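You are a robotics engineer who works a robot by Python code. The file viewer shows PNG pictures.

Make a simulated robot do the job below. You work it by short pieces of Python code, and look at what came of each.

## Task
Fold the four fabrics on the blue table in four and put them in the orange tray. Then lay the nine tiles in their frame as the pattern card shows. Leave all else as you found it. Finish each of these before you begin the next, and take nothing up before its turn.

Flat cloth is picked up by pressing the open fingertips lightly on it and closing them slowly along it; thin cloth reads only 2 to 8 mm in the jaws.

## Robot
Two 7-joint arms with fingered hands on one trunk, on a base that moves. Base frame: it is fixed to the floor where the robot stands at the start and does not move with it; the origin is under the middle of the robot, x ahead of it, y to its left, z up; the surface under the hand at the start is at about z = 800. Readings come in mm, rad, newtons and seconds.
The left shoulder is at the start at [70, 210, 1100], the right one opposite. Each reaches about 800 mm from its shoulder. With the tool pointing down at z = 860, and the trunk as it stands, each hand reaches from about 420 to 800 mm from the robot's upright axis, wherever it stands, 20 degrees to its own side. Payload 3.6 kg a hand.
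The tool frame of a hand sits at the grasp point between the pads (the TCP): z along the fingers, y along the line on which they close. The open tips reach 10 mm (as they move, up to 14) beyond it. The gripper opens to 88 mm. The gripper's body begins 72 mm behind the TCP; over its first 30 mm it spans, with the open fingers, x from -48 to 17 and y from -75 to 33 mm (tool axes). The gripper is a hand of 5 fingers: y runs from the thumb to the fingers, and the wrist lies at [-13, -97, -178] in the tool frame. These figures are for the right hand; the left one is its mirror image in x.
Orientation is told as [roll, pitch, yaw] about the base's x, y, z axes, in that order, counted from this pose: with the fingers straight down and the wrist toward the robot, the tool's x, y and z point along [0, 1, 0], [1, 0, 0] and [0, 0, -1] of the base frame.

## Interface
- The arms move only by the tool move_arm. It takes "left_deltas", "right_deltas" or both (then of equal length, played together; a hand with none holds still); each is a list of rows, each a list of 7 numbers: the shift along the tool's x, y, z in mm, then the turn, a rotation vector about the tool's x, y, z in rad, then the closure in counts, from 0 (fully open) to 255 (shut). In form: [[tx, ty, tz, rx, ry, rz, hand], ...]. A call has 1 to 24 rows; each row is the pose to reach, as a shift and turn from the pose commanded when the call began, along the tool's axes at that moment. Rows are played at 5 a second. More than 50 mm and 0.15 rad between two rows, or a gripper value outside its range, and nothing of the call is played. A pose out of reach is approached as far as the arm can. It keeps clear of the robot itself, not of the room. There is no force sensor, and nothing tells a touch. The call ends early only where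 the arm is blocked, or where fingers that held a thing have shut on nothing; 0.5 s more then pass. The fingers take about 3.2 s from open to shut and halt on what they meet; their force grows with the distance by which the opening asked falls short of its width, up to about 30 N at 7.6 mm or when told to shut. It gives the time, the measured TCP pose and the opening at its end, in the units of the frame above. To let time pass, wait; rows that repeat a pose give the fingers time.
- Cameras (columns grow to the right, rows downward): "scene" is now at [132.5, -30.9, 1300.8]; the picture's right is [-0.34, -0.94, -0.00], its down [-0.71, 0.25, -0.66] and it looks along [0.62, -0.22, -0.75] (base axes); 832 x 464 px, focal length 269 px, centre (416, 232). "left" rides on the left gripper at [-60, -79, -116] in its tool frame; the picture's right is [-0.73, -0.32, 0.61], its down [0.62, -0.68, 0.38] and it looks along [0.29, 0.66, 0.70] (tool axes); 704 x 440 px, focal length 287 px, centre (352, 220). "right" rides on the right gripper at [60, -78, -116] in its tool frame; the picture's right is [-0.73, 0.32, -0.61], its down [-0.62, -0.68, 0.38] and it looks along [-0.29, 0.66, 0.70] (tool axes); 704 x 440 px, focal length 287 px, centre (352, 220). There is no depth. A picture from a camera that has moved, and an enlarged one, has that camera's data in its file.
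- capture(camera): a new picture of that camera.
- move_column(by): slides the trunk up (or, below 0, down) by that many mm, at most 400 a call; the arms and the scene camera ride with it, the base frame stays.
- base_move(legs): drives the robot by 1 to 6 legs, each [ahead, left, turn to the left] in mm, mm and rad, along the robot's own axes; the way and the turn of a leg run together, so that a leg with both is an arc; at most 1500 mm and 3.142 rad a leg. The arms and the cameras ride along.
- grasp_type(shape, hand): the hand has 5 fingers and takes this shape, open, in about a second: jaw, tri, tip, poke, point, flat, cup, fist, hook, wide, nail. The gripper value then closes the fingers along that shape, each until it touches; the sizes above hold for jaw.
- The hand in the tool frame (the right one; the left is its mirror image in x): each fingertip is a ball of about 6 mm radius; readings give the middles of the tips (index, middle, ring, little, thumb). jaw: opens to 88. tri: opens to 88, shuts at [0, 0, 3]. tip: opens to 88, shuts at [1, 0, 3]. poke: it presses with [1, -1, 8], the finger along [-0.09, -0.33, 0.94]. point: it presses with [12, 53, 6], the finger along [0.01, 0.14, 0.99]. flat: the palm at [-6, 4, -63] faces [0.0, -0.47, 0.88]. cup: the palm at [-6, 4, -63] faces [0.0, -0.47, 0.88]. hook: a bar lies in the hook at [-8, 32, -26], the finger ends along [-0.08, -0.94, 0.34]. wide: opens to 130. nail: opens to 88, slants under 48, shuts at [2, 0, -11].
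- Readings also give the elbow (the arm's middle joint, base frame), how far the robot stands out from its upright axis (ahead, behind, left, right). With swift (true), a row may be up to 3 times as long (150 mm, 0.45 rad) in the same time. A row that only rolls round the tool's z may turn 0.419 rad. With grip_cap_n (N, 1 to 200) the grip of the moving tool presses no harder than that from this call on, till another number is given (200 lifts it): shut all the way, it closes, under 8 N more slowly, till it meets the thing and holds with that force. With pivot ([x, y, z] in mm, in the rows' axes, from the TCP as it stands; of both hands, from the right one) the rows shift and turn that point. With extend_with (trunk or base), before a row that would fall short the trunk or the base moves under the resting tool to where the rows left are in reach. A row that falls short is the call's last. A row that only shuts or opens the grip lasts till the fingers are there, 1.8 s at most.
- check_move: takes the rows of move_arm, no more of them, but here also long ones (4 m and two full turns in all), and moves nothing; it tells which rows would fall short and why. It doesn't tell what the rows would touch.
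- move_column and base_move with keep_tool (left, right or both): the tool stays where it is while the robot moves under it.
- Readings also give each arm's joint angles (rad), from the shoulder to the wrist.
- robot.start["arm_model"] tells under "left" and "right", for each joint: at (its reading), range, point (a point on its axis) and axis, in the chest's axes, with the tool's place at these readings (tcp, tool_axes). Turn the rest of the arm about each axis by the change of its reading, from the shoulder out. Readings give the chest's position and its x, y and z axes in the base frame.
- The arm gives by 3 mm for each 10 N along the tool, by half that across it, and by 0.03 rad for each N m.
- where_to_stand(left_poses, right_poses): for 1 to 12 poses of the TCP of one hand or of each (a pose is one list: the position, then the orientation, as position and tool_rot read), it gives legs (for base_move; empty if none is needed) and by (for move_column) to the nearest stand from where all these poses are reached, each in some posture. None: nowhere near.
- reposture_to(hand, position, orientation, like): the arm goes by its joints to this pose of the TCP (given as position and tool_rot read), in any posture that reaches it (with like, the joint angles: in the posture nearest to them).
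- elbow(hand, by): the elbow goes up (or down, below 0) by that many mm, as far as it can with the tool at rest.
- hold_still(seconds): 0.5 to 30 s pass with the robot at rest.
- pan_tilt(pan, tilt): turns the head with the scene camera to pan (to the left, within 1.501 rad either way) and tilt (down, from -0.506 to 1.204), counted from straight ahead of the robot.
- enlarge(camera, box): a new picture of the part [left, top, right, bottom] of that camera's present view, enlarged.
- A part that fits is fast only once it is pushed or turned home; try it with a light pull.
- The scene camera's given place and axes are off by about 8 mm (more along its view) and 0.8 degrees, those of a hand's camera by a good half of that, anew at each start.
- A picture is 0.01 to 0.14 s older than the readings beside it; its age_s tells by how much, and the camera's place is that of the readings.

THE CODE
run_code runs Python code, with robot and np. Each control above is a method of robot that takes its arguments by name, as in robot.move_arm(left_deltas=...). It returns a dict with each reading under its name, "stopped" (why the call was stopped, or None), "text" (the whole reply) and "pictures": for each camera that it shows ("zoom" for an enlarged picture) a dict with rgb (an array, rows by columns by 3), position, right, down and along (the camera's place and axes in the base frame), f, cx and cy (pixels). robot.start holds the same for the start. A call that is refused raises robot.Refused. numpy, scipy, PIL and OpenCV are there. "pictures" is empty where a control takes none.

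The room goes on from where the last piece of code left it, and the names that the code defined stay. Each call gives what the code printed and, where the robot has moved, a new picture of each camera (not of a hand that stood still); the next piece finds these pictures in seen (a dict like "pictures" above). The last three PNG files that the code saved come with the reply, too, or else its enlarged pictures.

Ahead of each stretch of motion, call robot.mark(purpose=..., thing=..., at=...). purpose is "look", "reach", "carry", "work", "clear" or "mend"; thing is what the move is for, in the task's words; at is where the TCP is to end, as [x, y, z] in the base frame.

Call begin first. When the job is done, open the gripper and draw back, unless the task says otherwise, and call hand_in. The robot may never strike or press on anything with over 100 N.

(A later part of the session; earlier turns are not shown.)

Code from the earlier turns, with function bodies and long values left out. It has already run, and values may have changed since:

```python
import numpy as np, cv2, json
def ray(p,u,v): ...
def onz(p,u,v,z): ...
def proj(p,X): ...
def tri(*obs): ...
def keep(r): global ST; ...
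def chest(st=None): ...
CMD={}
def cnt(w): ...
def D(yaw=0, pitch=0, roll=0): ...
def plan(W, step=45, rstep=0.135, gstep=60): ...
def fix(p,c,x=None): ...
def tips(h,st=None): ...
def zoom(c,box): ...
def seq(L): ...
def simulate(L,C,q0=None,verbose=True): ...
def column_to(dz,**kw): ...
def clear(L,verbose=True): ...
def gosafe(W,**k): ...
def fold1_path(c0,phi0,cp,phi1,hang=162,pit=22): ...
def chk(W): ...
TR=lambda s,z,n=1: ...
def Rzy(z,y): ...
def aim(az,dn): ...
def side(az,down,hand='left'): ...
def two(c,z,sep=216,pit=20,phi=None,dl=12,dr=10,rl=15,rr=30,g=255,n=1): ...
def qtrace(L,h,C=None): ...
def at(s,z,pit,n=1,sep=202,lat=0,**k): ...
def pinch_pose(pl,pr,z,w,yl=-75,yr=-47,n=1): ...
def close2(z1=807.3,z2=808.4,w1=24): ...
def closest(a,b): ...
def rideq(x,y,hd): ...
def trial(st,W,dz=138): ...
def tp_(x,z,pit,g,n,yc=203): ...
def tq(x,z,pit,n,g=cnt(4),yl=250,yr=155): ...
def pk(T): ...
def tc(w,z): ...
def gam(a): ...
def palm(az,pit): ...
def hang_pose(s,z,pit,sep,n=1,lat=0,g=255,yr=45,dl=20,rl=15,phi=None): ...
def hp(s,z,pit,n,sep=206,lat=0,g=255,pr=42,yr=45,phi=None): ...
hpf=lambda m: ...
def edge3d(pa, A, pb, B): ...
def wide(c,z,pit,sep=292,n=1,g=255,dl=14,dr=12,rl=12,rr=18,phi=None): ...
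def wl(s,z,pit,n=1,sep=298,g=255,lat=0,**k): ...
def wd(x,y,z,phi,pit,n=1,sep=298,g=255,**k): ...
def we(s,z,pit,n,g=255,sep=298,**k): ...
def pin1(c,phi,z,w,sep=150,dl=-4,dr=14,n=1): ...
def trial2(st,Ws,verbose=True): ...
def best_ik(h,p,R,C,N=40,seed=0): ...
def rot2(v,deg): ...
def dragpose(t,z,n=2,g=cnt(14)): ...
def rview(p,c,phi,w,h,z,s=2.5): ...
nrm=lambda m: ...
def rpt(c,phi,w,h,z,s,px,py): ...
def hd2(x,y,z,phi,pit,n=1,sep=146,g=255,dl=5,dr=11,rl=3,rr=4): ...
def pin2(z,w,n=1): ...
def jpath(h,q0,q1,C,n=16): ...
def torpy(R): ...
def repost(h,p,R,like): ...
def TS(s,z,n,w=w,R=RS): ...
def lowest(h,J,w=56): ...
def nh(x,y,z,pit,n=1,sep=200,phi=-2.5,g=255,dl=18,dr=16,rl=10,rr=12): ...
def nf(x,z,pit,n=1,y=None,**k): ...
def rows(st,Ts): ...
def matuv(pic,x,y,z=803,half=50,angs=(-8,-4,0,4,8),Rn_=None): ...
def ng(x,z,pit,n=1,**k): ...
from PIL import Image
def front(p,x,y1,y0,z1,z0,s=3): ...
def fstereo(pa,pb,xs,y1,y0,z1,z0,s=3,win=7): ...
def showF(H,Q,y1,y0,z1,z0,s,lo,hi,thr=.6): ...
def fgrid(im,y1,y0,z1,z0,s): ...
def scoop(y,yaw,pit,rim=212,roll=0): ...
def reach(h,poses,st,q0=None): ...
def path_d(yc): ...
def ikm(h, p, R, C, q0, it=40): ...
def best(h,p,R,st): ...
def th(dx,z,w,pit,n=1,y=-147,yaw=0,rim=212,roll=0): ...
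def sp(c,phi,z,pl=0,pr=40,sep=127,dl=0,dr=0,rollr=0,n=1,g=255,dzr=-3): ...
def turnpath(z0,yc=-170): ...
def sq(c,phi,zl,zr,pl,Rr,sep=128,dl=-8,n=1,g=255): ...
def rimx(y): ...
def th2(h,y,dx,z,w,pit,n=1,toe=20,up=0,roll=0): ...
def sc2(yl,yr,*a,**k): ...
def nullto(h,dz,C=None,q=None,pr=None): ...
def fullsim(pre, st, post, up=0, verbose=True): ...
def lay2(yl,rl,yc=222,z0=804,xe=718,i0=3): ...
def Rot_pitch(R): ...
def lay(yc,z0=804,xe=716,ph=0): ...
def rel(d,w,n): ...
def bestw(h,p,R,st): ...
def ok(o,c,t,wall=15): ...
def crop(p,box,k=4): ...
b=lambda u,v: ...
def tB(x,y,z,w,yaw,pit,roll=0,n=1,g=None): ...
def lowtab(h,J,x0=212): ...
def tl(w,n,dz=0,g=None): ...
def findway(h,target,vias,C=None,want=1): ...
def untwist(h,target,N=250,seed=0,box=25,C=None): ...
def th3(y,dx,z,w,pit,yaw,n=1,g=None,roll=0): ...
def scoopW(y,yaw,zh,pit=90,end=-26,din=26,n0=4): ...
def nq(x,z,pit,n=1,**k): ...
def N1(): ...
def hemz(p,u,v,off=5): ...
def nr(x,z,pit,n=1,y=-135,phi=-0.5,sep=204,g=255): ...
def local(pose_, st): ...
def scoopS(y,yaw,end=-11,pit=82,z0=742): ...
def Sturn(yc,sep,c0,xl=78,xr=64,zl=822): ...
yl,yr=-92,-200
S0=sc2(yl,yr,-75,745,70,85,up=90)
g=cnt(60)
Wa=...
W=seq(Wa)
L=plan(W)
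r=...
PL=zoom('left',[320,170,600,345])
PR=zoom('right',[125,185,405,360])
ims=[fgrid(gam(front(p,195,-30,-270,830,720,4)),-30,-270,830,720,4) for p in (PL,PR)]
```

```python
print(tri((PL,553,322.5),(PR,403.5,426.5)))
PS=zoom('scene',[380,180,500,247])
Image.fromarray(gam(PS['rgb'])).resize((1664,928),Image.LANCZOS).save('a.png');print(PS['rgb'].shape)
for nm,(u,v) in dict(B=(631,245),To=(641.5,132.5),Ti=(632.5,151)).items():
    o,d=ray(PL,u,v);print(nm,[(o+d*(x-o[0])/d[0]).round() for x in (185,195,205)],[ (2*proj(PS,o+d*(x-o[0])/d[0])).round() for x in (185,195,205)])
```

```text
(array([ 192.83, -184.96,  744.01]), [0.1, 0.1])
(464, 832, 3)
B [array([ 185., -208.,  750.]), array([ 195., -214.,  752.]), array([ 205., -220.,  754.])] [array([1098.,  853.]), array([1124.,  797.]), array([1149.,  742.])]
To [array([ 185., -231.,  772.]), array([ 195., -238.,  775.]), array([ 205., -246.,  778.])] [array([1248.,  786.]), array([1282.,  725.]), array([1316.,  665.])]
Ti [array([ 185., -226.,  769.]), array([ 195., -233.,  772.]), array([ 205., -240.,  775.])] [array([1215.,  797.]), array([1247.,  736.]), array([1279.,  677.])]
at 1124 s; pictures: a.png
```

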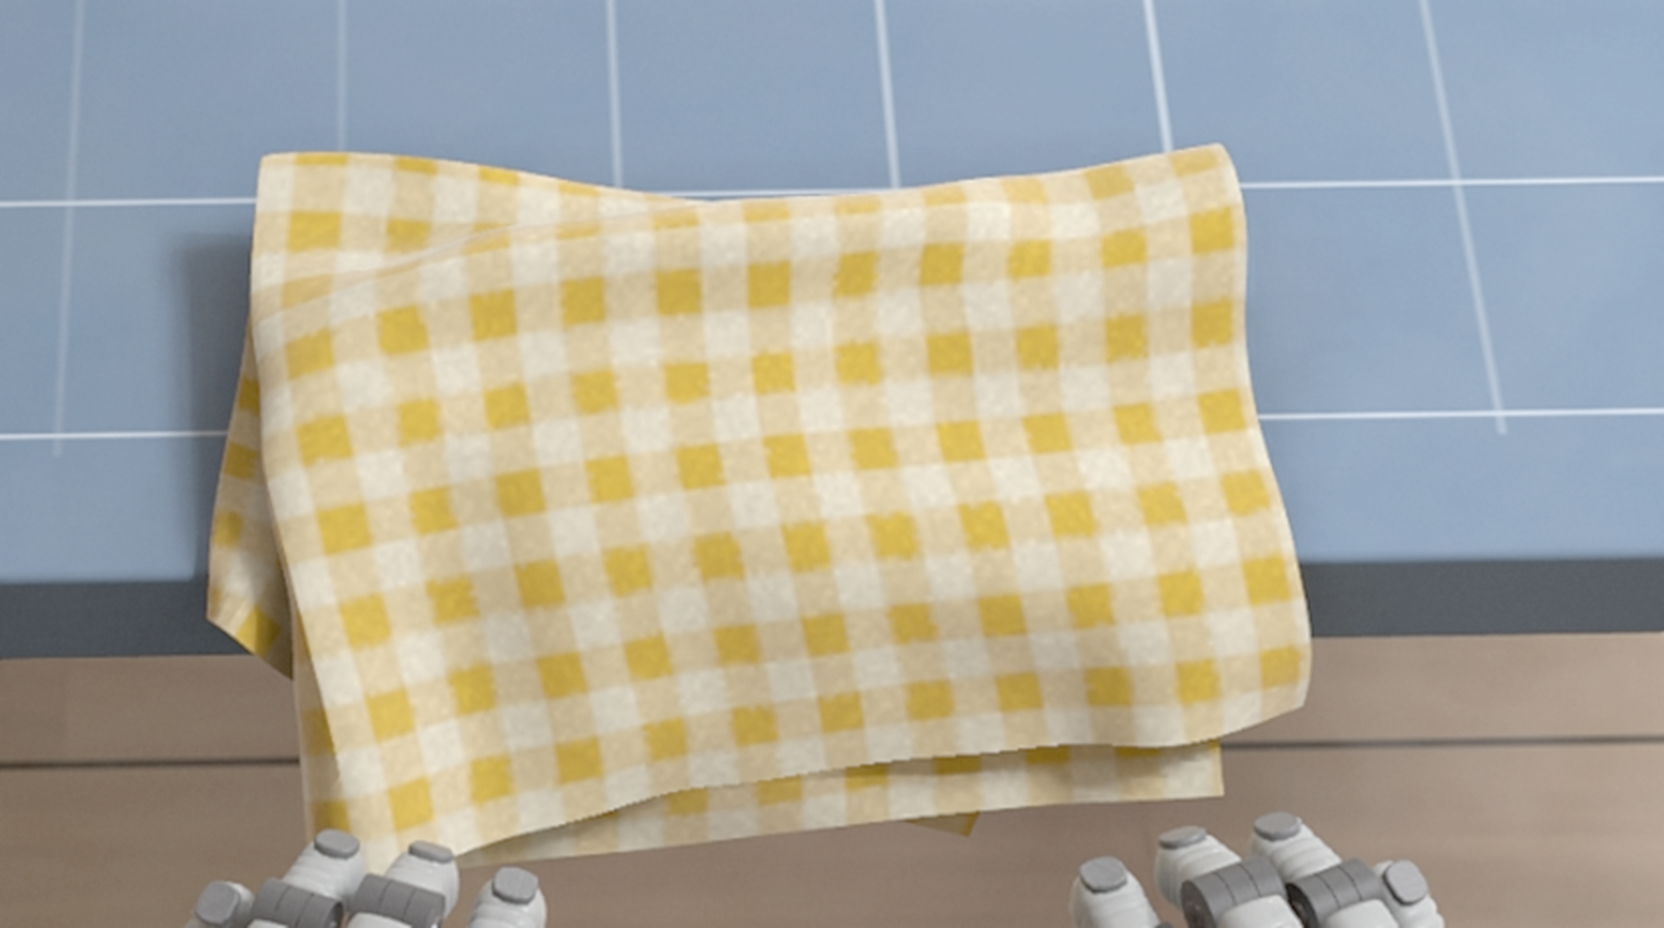

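```python
h2=lambda P:[(u/2,v/2) for u,v in P]
ToL=h2([(95,730),(150,701),(230,710),(310,716),(400,692),(480,662),(550,641),(650,596),(750,548),(850,492),(940,436),(1020,388),(1070,325),(1125,281),(1200,270),(1283,265)])
ToR=h2([(85,125),(130,88),(190,80),(235,115),(275,185),(310,245),(360,295),(440,350),(540,428),(640,490),(740,550),(850,605),(950,650),(1030,678),(1120,680),(1170,705),(1212,753)])
print('To');eTo=edge3d(PL,ToL[:-2],PR,ToR)
TiR=h2([(82,150),(110,205),(200,300),(300,392),(400,460),(507,521),(600,575),(700,630),(800,682),(912,735),(1000,768),(1080,788)])
TiL=h2([(80,770),(120,810),(215,850),(330,827),(450,798),(540,760),(615,722),(720,670),(830,615),(930,565),(1030,503),(1120,447),(1190,388),(1265,302)])
print('Ti');eTi=edge3d(PR,TiR,PL,TiL)
print('B');edge3d(PR,h2([(905,785),(940,812),(980,840)]),PL,h2([(1050,547),(1130,527),(1200,507),(1262,490)]))
print('A');edge3d(PR,h2([(530,555),(600,645),(690,757),(807,853)]),PL,h2([(615,722),(750,714),(870,702),(980,682),(1106,645)]))
print('BL',tri((PS,104,310),(PR,114,36)))
```

```text
To
(47.5, 365.0) [169. -74. 780.] [0.0, 0.0] [89. 41.]
(75.0, 350.5) [153. -83. 774.] [0.0, 0.0] [91. 41.]
(115.0, 355.0) [132. -92. 762.] [0.0, 0.0] [61. 47.]
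(155.0, 358.0) [120. -99. 754.] [0.0, 0.0] [45. 61.]
(200.0, 346.0) [ 178. -108.  771.] [0.0, 0.0] [194. 157.]
(240.0, 331.0) [ 177. -118.  770.] [0.0, 0.0] [227. 180.]
(275.0, 320.5) [ 180. -127.  769.] [0.0, 0.0] [258. 205.]
(325.0, 298.0) [ 154. -134.  761.] [0.0, 0.0] [263. 209.]
(375.0, 274.0) [ 129. -139.  753.] [0.0, 0.0] [258. 205.]
(425.0, 246.0) [ 105. -140.  746.] [0.0, 0.0] [232. 184.]
(470.0, 218.0) [  84. -138.  741.] [0.0, 0.0] [177. 145.]
(510.0, 194.0) [  63. -132.  734.] [0.0, 0.0] [43. 62.]
(535.0, 162.5) [  60. -134.  735.] [0.0, 0.0] [56. 51.]
(562.5, 140.5) [  57. -135.  734.] [0.0, 0.0] [63. 46.]
Ti
(41.0, 75.0) [  56. -137.  731.] [0.0, 0.0] [629. 155.]
(55.0, 102.5) [169. -80. 763.] [0.0, 0.0] [ 96. 420.]
(100.0, 150.0) [181. -89. 763.] [0.0, 0.0] [145. 417.]
(150.0, 196.0) [ 183. -105.  760.] [0.0, 0.0] [213. 402.]
(200.0, 230.0) [ 188. -118.  760.] [0.0, 0.0] [262. 383.]
(253.5, 260.5) [ 288. -114.  784.] [0.0, 0.0] [231. 396.]
(300.0, 287.5) [ 434. -116.  820.] [0.0, 0.0] [225. 399.]
(350.0, 315.0) [1006. -122.  961.] [0.0, 0.0] [215. 402.]
(400.0, 341.0) [-2307.  -107.   138.] [0.0, 0.0] [198. 406.]
(456.0, 367.5) [-447. -120.  599.] [0.0, 0.0] [169. 412.]
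(500.0, 384.0) [-257. -125.  645.] [0.0, 0.0] [133. 420.]
(540.0, 394.0) [-187. -127.  661.] [0.0, 0.0] [101. 422.]
B
(452.5, 392.5) [ 202. -193.  758.] [0.0, 0.0] [531. 272.]
(470.0, 406.0) [ 209. -200.  759.] [0.0, 0.0] [544. 269.]
(490.0, 420.0) [ 222. -209.  761.] [0.0, 0.0] [554. 266.]
A
(265.0, 277.5) [ 194. -137.  759.] [0.0, 0.0] [333. 359.]
(300.0, 322.5) [ 196. -150.  754.] [0.0, 0.0] [394. 355.]
(345.0, 378.5) [ 187. -167.  746.] [0.0, 0.0] [484. 342.]
(403.5, 426.5) [ 193. -185.  744.] [0.1, 0.1] [553. 322.]
BL (array([213.07, -52.99, 802.63]), [0.6, 0.6])
at 1124 s; pictures: none, as the robot has not moved
```

```python
H,Q=fstereo(PL,PR,np.arange(168,222,1.),-50,-245,810,735,s=6,win=5)
im=showF(H,Q,-50,-245,810,735,6,168,222,thr=.7)
Image.fromarray(np.vstack([im,fgrid(gam(front(PL,190,-50,-245,810,735,6)),-50,-245,810,735,6)])).save('a.png')
# top-layer hem from scene + left camera
ToS=h2([(372,868),(460,852),(560,825),(670,793),(800,775),(920,762),(1040,745),(1160,746),(1240,727),(1303,706)])
edge3d(PS,ToS,PL,ToL)
TiS=h2([(470,866),(600,853),(750,835),(900,820),(1050,805),(1222,795)])
edge3d(PS,TiS,PL,TiL);
```

```text
(186.0, 434.0) [174. -78. 782.] [0.0, 0.0] [ 65. 356.]
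(230.0, 426.0) [179. -93. 776.] [0.0, 0.0] [134. 356.]
(280.0, 412.5) [ 185. -111.  773.] [0.0, 0.0] [208. 343.]
(335.0, 396.5) [ 191. -130.  772.] [0.1, 0.1] [282. 317.]
(400.0, 387.5) [ 193. -153.  772.] [0.1, 0.1] [361. 281.]
(460.0, 381.0) [ 193. -174.  773.] [0.1, 0.1] [431. 242.]
(520.0, 372.5) [ 194. -195.  775.] [0.0, 0.0] [498. 201.]
(580.0, 373.0) [ 190. -215.  780.] [0.0, 0.0] [555. 147.]
(620.0, 363.5) [ 193. -230.  778.] [0.1, 0.1] [606. 135.]
(651.5, 353.0) [ 198. -242.  776.] [0.8, 0.8] [642. 132.]
(235.0, 433.0) [184. -95. 762.] [0.0, 0.0] [169. 412.]
(300.0, 426.5) [ 186. -118.  759.] [0.0, 0.0] [264. 383.]
(375.0, 417.5) [ 188. -145.  760.] [0.1, 0.1] [362. 334.]
(450.0, 410.0) [ 189. -172.  760.] [0.1, 0.1] [460. 285.]
(525.0, 402.5) [ 189. -198.  762.] [0.1, 0.1] [551. 229.]
(611.0, 397.5) [ 185. -227.  769.] [0.5, 0.5] [632. 151.]
at 1124 s; pictures: a.png
```

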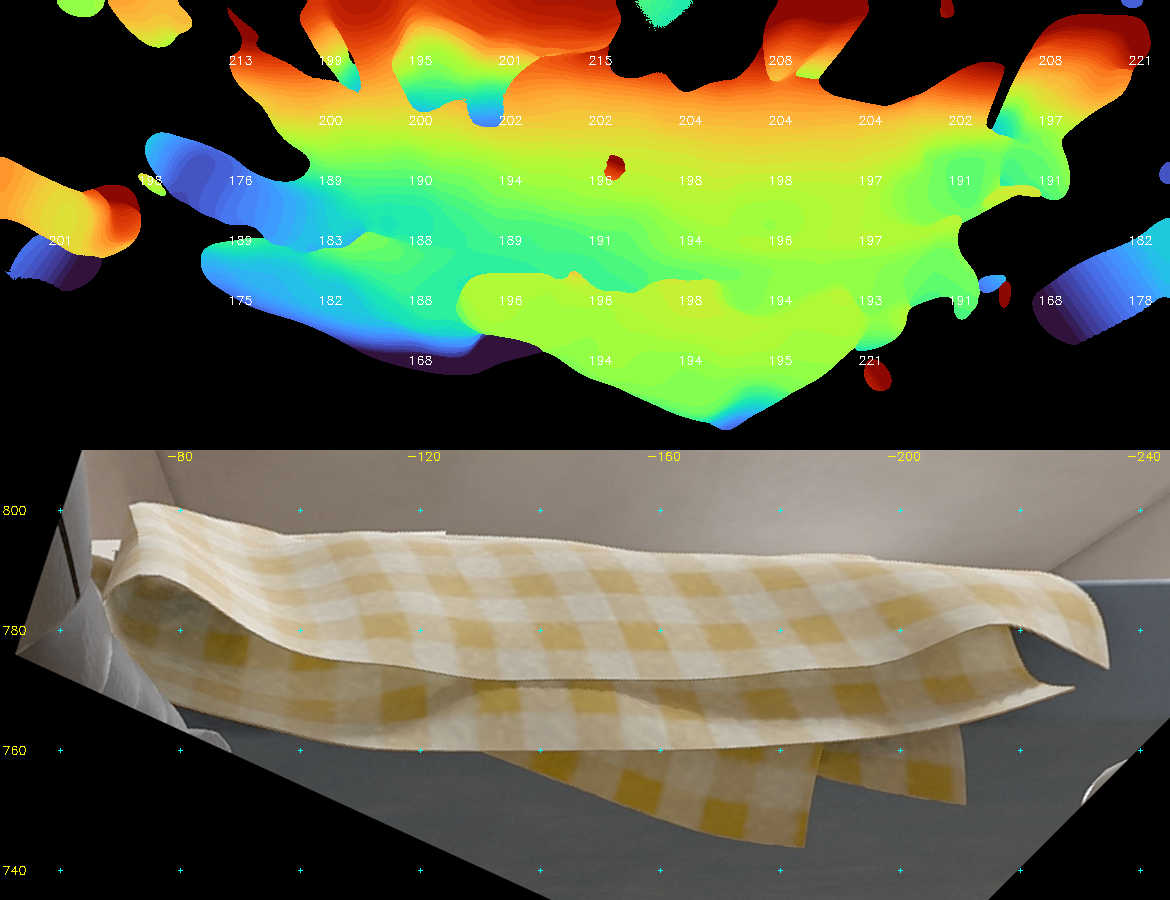

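```python
Wl=[tB(172,-88,742,72,-23,84,n=2),tB(196,-88,747,72,-23,83,n=2),tB(194,-88,761,64,-23,82,n=2),tB(188,-88,773,54,-23,81,n=2),tB(181,-88,788,42,-23,80,n=2),tB(178,-88,800,28,-23,78,n=2),tB(178,-88,806,14,-23,76,n=3),tB(178,-88,808,0,-23,75,n=4,g=255)]
W={'left':Wl};L=plan(W);o=simulate(L,chest());c=clear(L);print(chk(W))
robot.mark(purpose='reach',thing='yellow fabric, top half',at=[float(x) for x in Wl[-1][0]])
r=gosafe(W)
PS=zoom('scene',[380,170,500,237]);Image.fromarray(gam(PS['rgb'])).save('a.png')
PR=zoom('right',[60,110,405,360]);Image.fromarray(gam(PR['rgb'])).resize((1100,800),Image.LANCZOS).save('b.png')
```

```text
left err 0.0 margin 0.33 wall 329 q [-0.4  -0.04 -0.34  1.7  -0.18  0.62  0.  ] elbow end [-252.  113.  862.]
{'left': {'card': 397, 'tray': 435, 'wall': 444}}
every row is in reach
["left joints allow a turn about the tool's z of: [3.665, -0.175]"]
 left p=[176.8 -87.4 814.8] err=[0.04 0.07 0.23] rerr=[-0.17  0.07 -0.12] w=0.0 elb=[-245.0, 130.0, 860.0] q=[-0.38  0.02 -0.41  1.7  -0.02  0.62 -0.12]
 t 1128.4 chest [-236.5, -75.8, 1154.5] stands [430.0, 270.0, 270.0, 400.0] stopped: None
at 1129 s; pictures: scene, left, a.png, b.png
```

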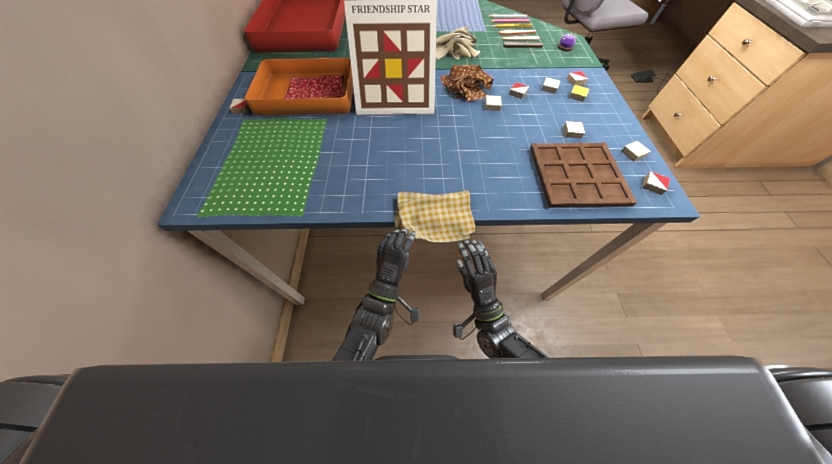

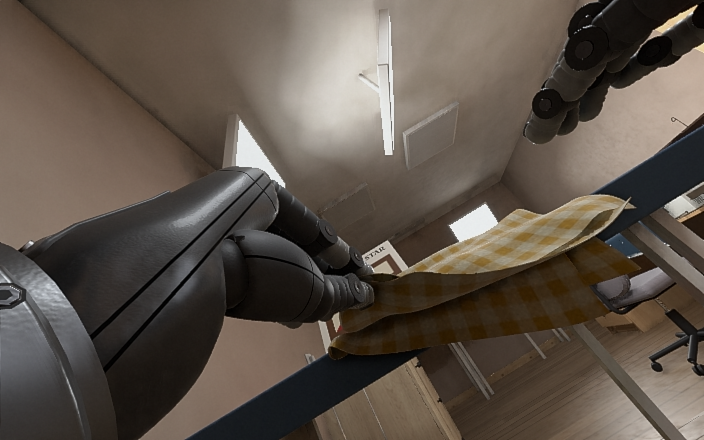

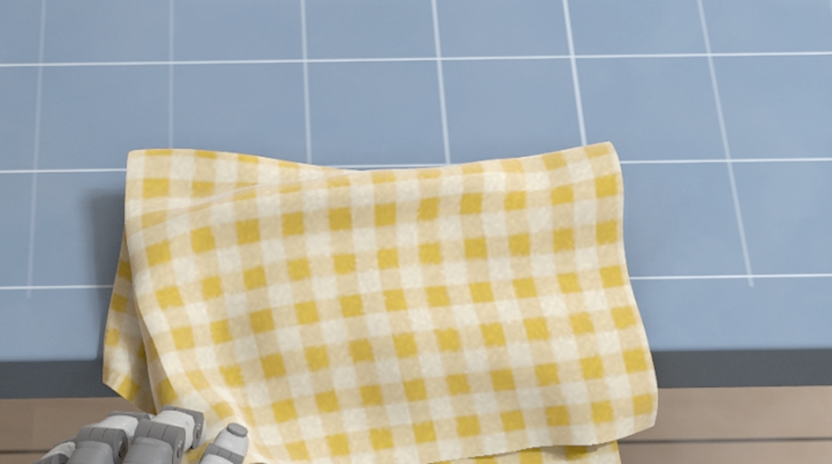

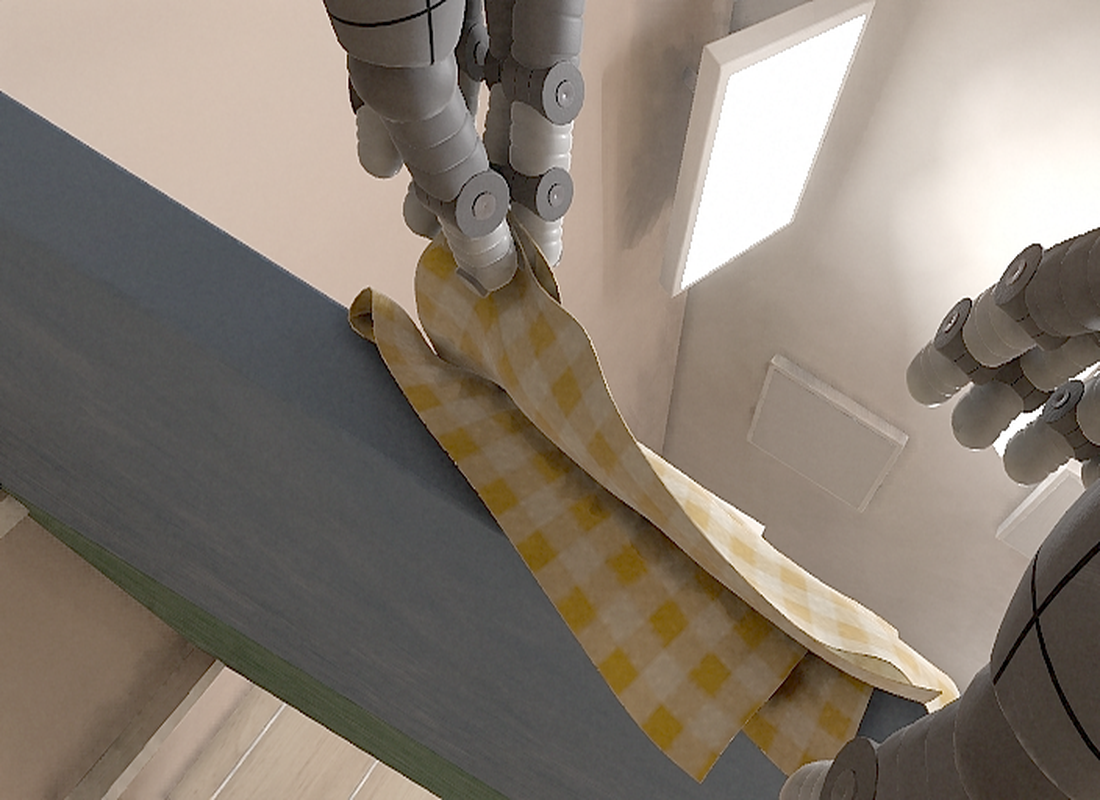

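```python
Wl=[tB(186,-82,832,0,-26,70,n=3,g=255),tB(208,-68,845,0,-31,66,n=3,g=255),tB(224,-58,840,0,-34,68,n=3,g=255),tB(221,-59,824,0,-34,74,n=3,g=255)]
W={'left':Wl};L=plan(W);o=simulate(L,chest());print(chk(W),lowtab('left',L['left']))
robot.mark(purpose='work',thing='yellow fabric: square the top half',at=[float(x) for x in Wl[-1][0]])
r=gosafe(W)
PS=zoom('scene',[375,175,495,242]);Image.fromarray(gam(PS['rgb'])).resize((1248,696),Image.LANCZOS).save('a.png')
PR=zoom('right',[100,140,405,360]);Image.fromarray(gam(PR['rgb'])).resize((1100,800),Image.LANCZOS).save('b.png')
```

```text
left err 0.0 margin 0.44 wall 225 q [-0.19  0.28 -0.46  1.72  0.07  0.51  0.1 ] elbow end [-182.  206.  856.]
every row is in reach 814
["left joints allow a turn about the tool's z of: [1.745, -0.698]"]
 left p=[220.5 -58.5 830.3] err=[ 0.52 -0.19 -0.29] rerr=[0.09 0.14 0.03] w=0.0 elb=[-183.0, 206.0, 857.0] q=[-0.19  0.28 -0.46  1.73  0.07  0.51  0.1 ]
 t 1136.1 chest [-236.1, -75.4, 1154.5] stands [480.0, 270.0, 350.0, 400.0] stopped: None
at 1137 s; pictures: scene, left, a.png, b.png
```

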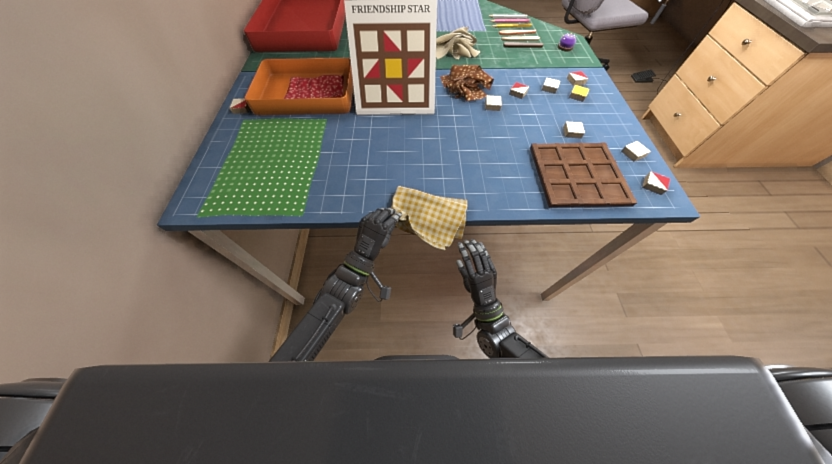

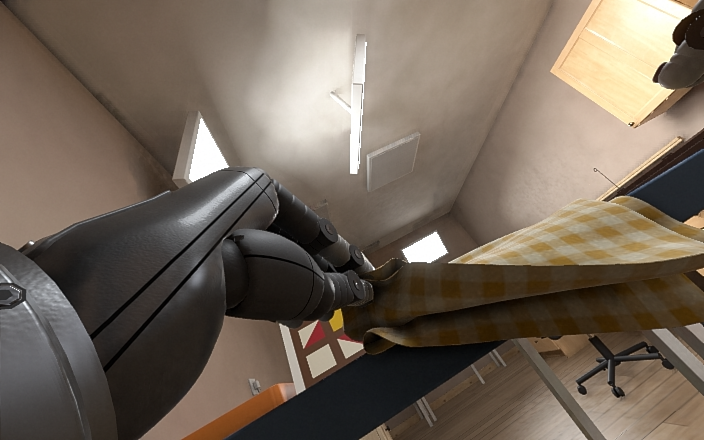

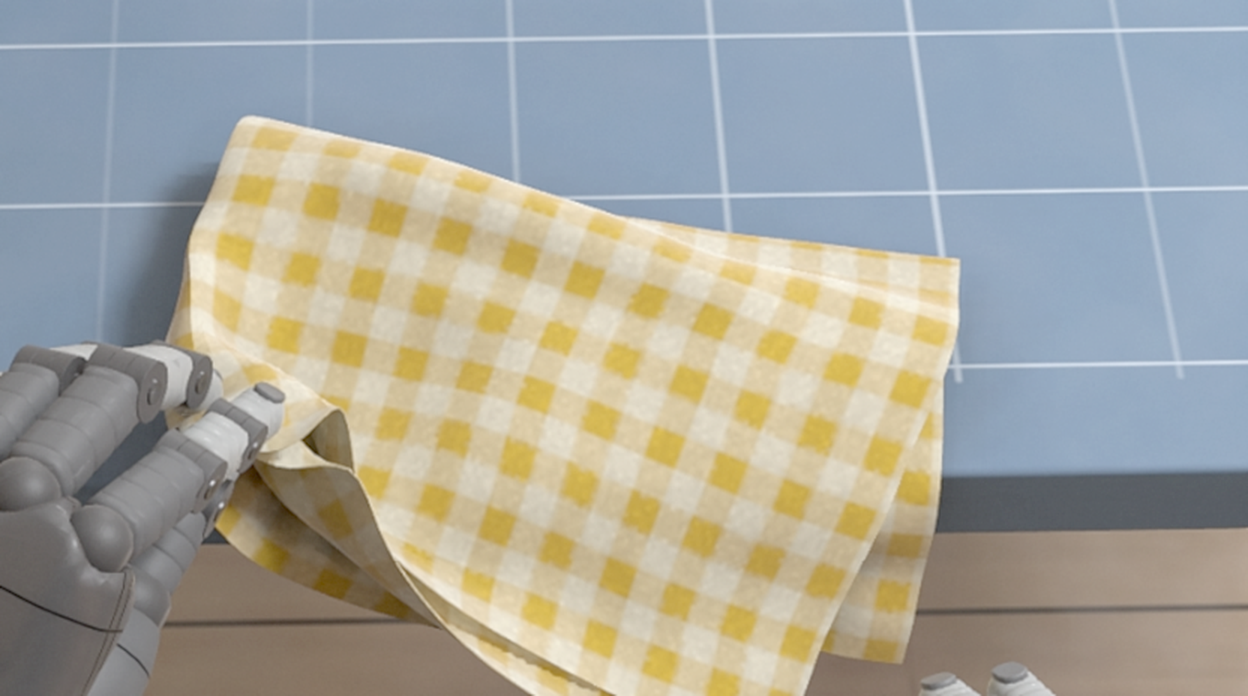

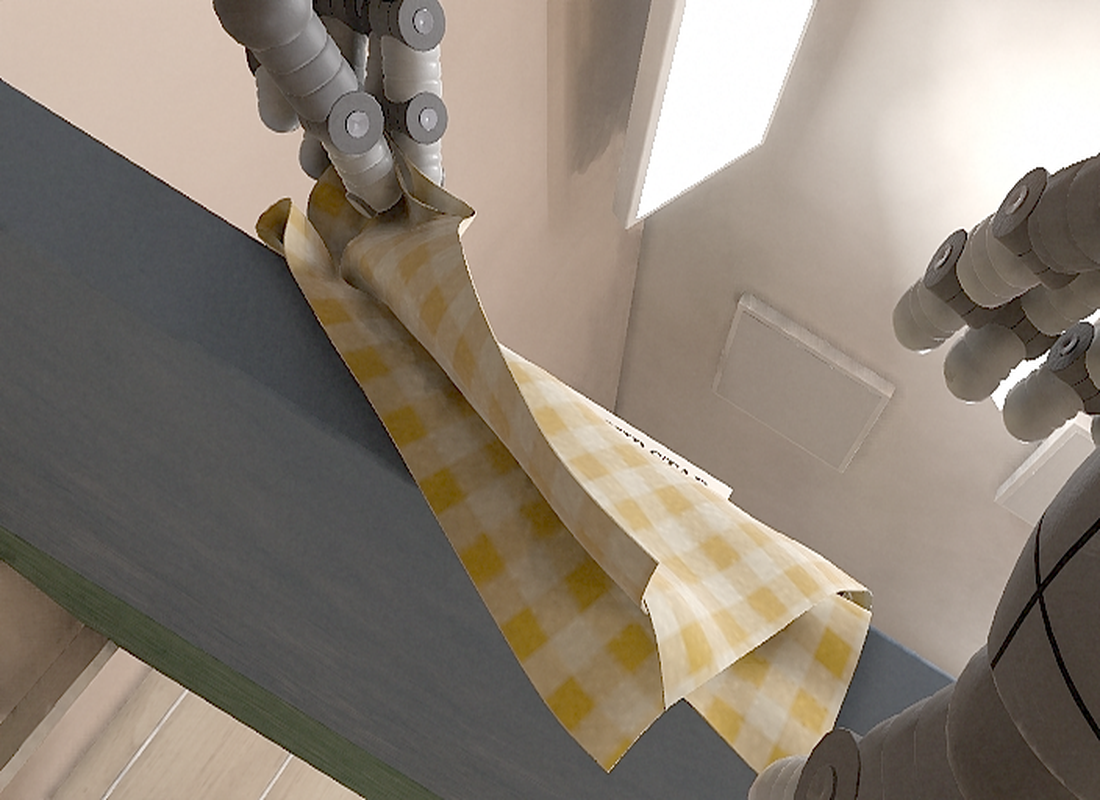

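```python
PS=zoom('scene',[375,182,505,255]);Image.fromarray(gam(PS['rgb'])).resize((1664,928),Image.LANCZOS).save('a.png')
PR=zoom('right',[140,175,420,350]);Image.fromarray(gam(PR['rgb'])).resize((1408,880),Image.LANCZOS).save('b.png')
PL=fix(robot.capture(camera='left')['pictures']['left'],'left')
Image.fromarray(gam(PL['rgb'])).resize((1408,880),Image.LANCZOS).save('c.png');print(PS['rgb'].shape,PR['rgb'].shape)
```

```text
(464, 832, 3) (440, 704, 3)
at 1138 s; pictures: a.png, b.png, c.png
```

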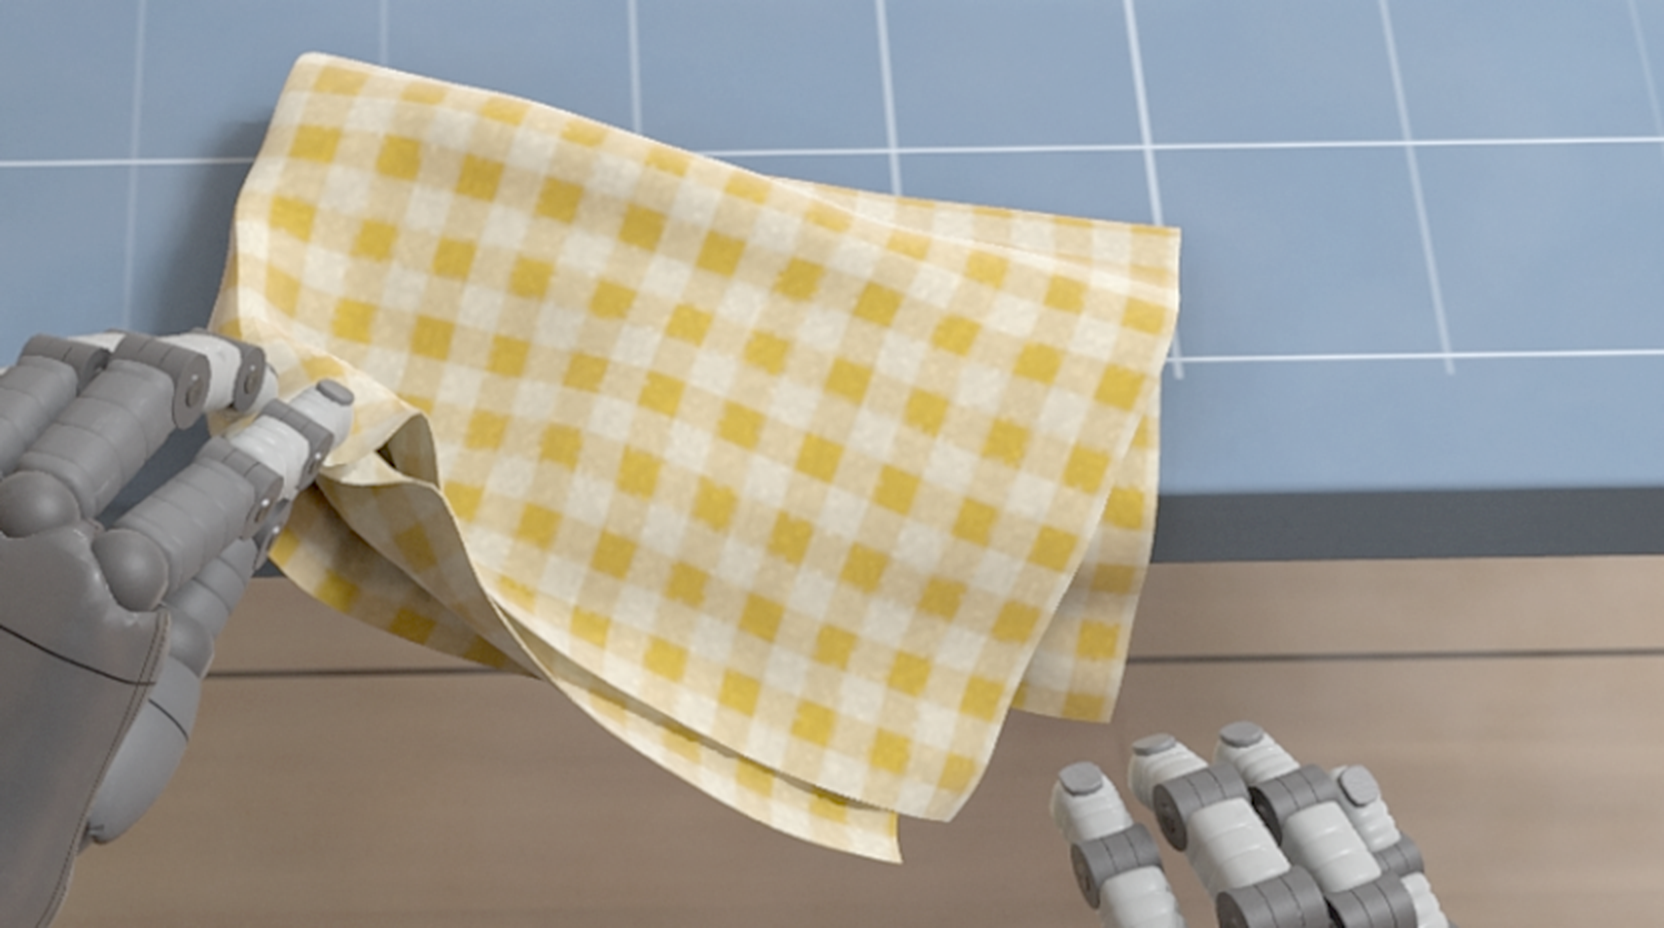

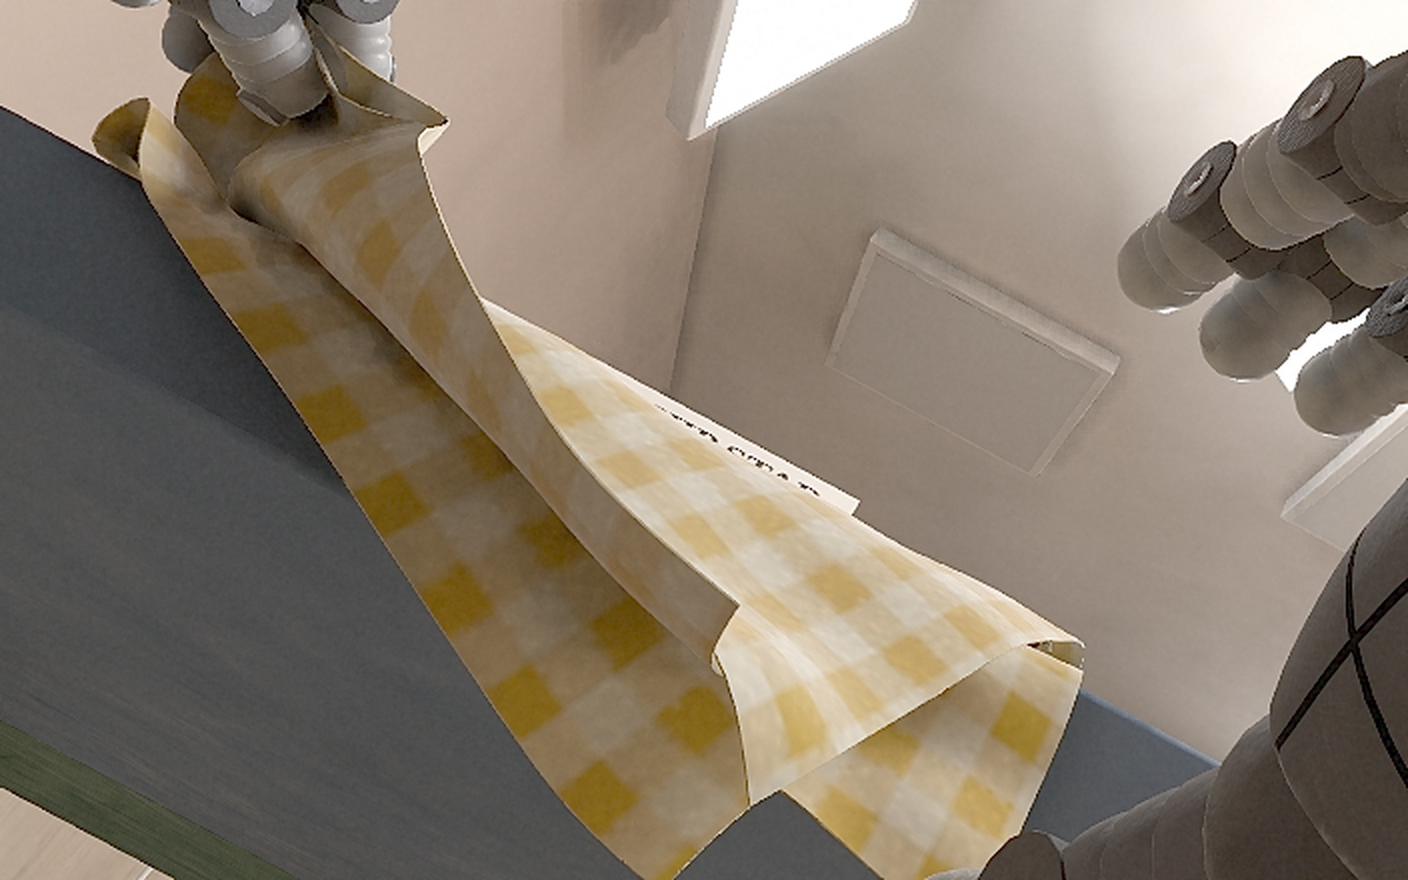

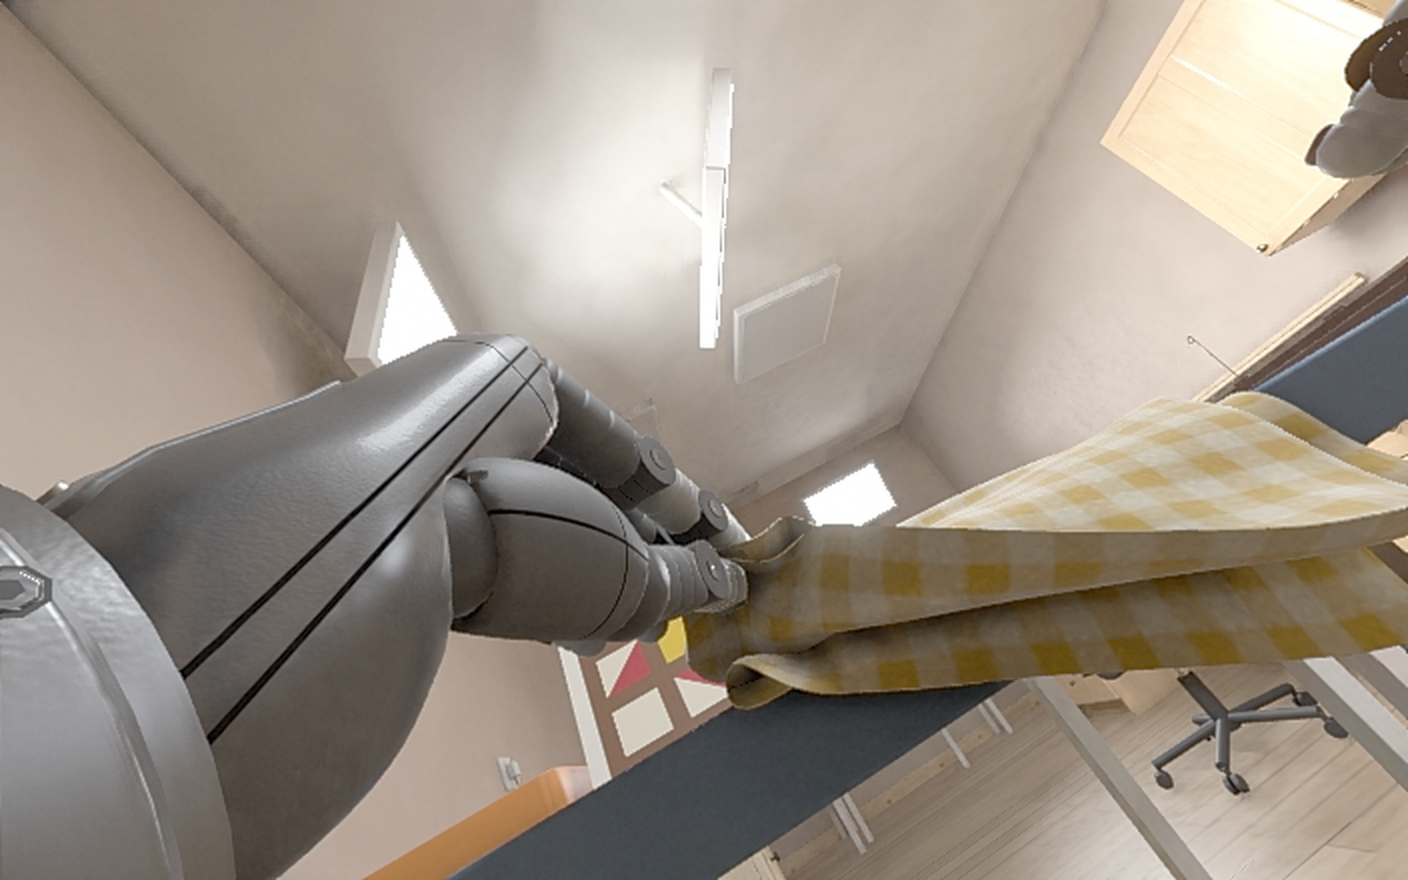

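```python
print('To',tri((PS,473.5,410.5),(PR,375,402.5)))
print('Ti',tri((PS,450.5,431),(PR,370,302.5)))
o,d=ray(PS,555,361);print('B',[(o+d*(z-o[2])/d[2]).round() for z in (748,752,756)])
PR0=fix(robot.capture(camera='right')['pictures']['right'],'right');print(proj(PR0,[192.83,-184.96,744.01]))
for u,v in [(315,52),(750,175),(1180,228),(1177,300)]: print(onz(PS,u/2,v/2,815).round())
Image.fromarray(gam(PR0['rgb'][160:400,130:420])).resize((1160,960),Image.LANCZOS).save('a.png')
```

```text
To (array([ 173.3 , -180.06,  749.84]), [0.4, 0.4])
Ti (array([ 158.32, -167.85,  763.98]), [0.5, 0.5])
B [array([ 194., -216.,  748.]), array([ 192., -215.,  752.]), array([ 189., -214.,  756.])]
[286.63 353.86]
[318. -67. 815.]
[ 282. -150.  815.]
[ 264. -230.  815.]
[ 247. -227.  815.]
at 1138 s; pictures: a.png
```

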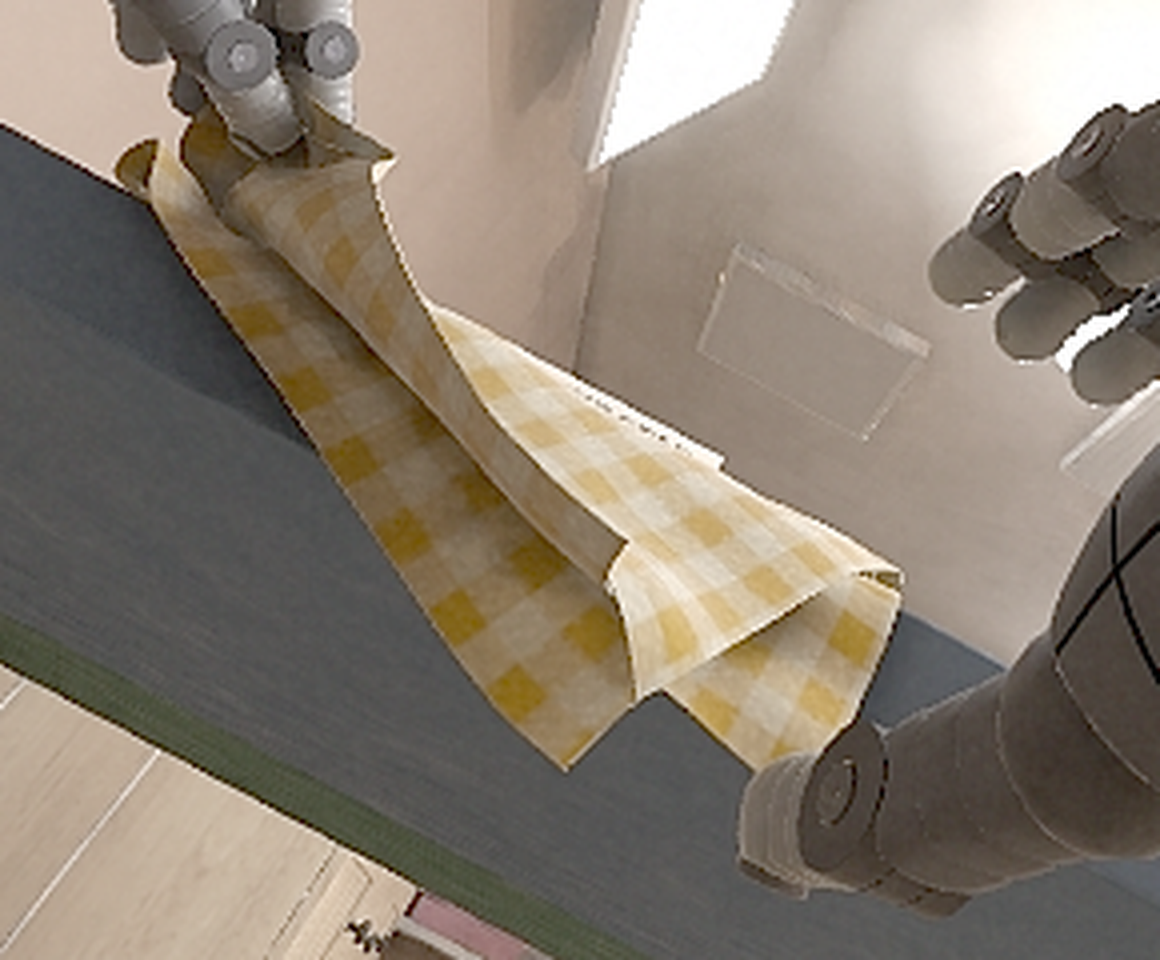

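```python
Wl=[tB(214,-72,826,0,-27,76,n=3,g=255),tB(209,-78,816,0,-25,80,n=3,g=255)]
W={'left':Wl};L=plan(W);o=simulate(L,chest());print(chk(W),lowtab('left',L['left']))
robot.mark(purpose='work',thing='yellow fabric: square the top half',at=[float(x) for x in Wl[-1][0]])
r=gosafe(W)
PS=zoom('scene',[375,182,505,255]);Image.fromarray(gam(PS['rgb'])).resize((1664,928),Image.LANCZOS).save('a.png')
PR=zoom('right',[130,185,426,370]);Image.fromarray(gam(PR['rgb'])).resize((1408,880),Image.LANCZOS).save('b.png')
```

```text
left err 0.0 margin 0.48 wall 249 q [-0.25  0.07 -0.42  1.61  0.03  0.7  -0.07] elbow end [-206.  146.  851.]
every row is in reach 807
["left joints allow a turn about the tool's z of: [3.665, -0.524]"]
 left p=[208.3 -77.6 822.6] err=[ 1.03 -0.41  0.17] rerr=[-0.1   0.13 -0.  ] w=0.0 elb=[-206.0, 145.0, 851.0] q=[-0.25  0.07 -0.42  1.61  0.03  0.7  -0.07]
 t 1139.4 chest [-236.3, -75.7, 1154.5] stands [460.0, 270.0, 280.0, 400.0] stopped: None
at 1140 s; pictures: scene, left, a.png, b.png
```

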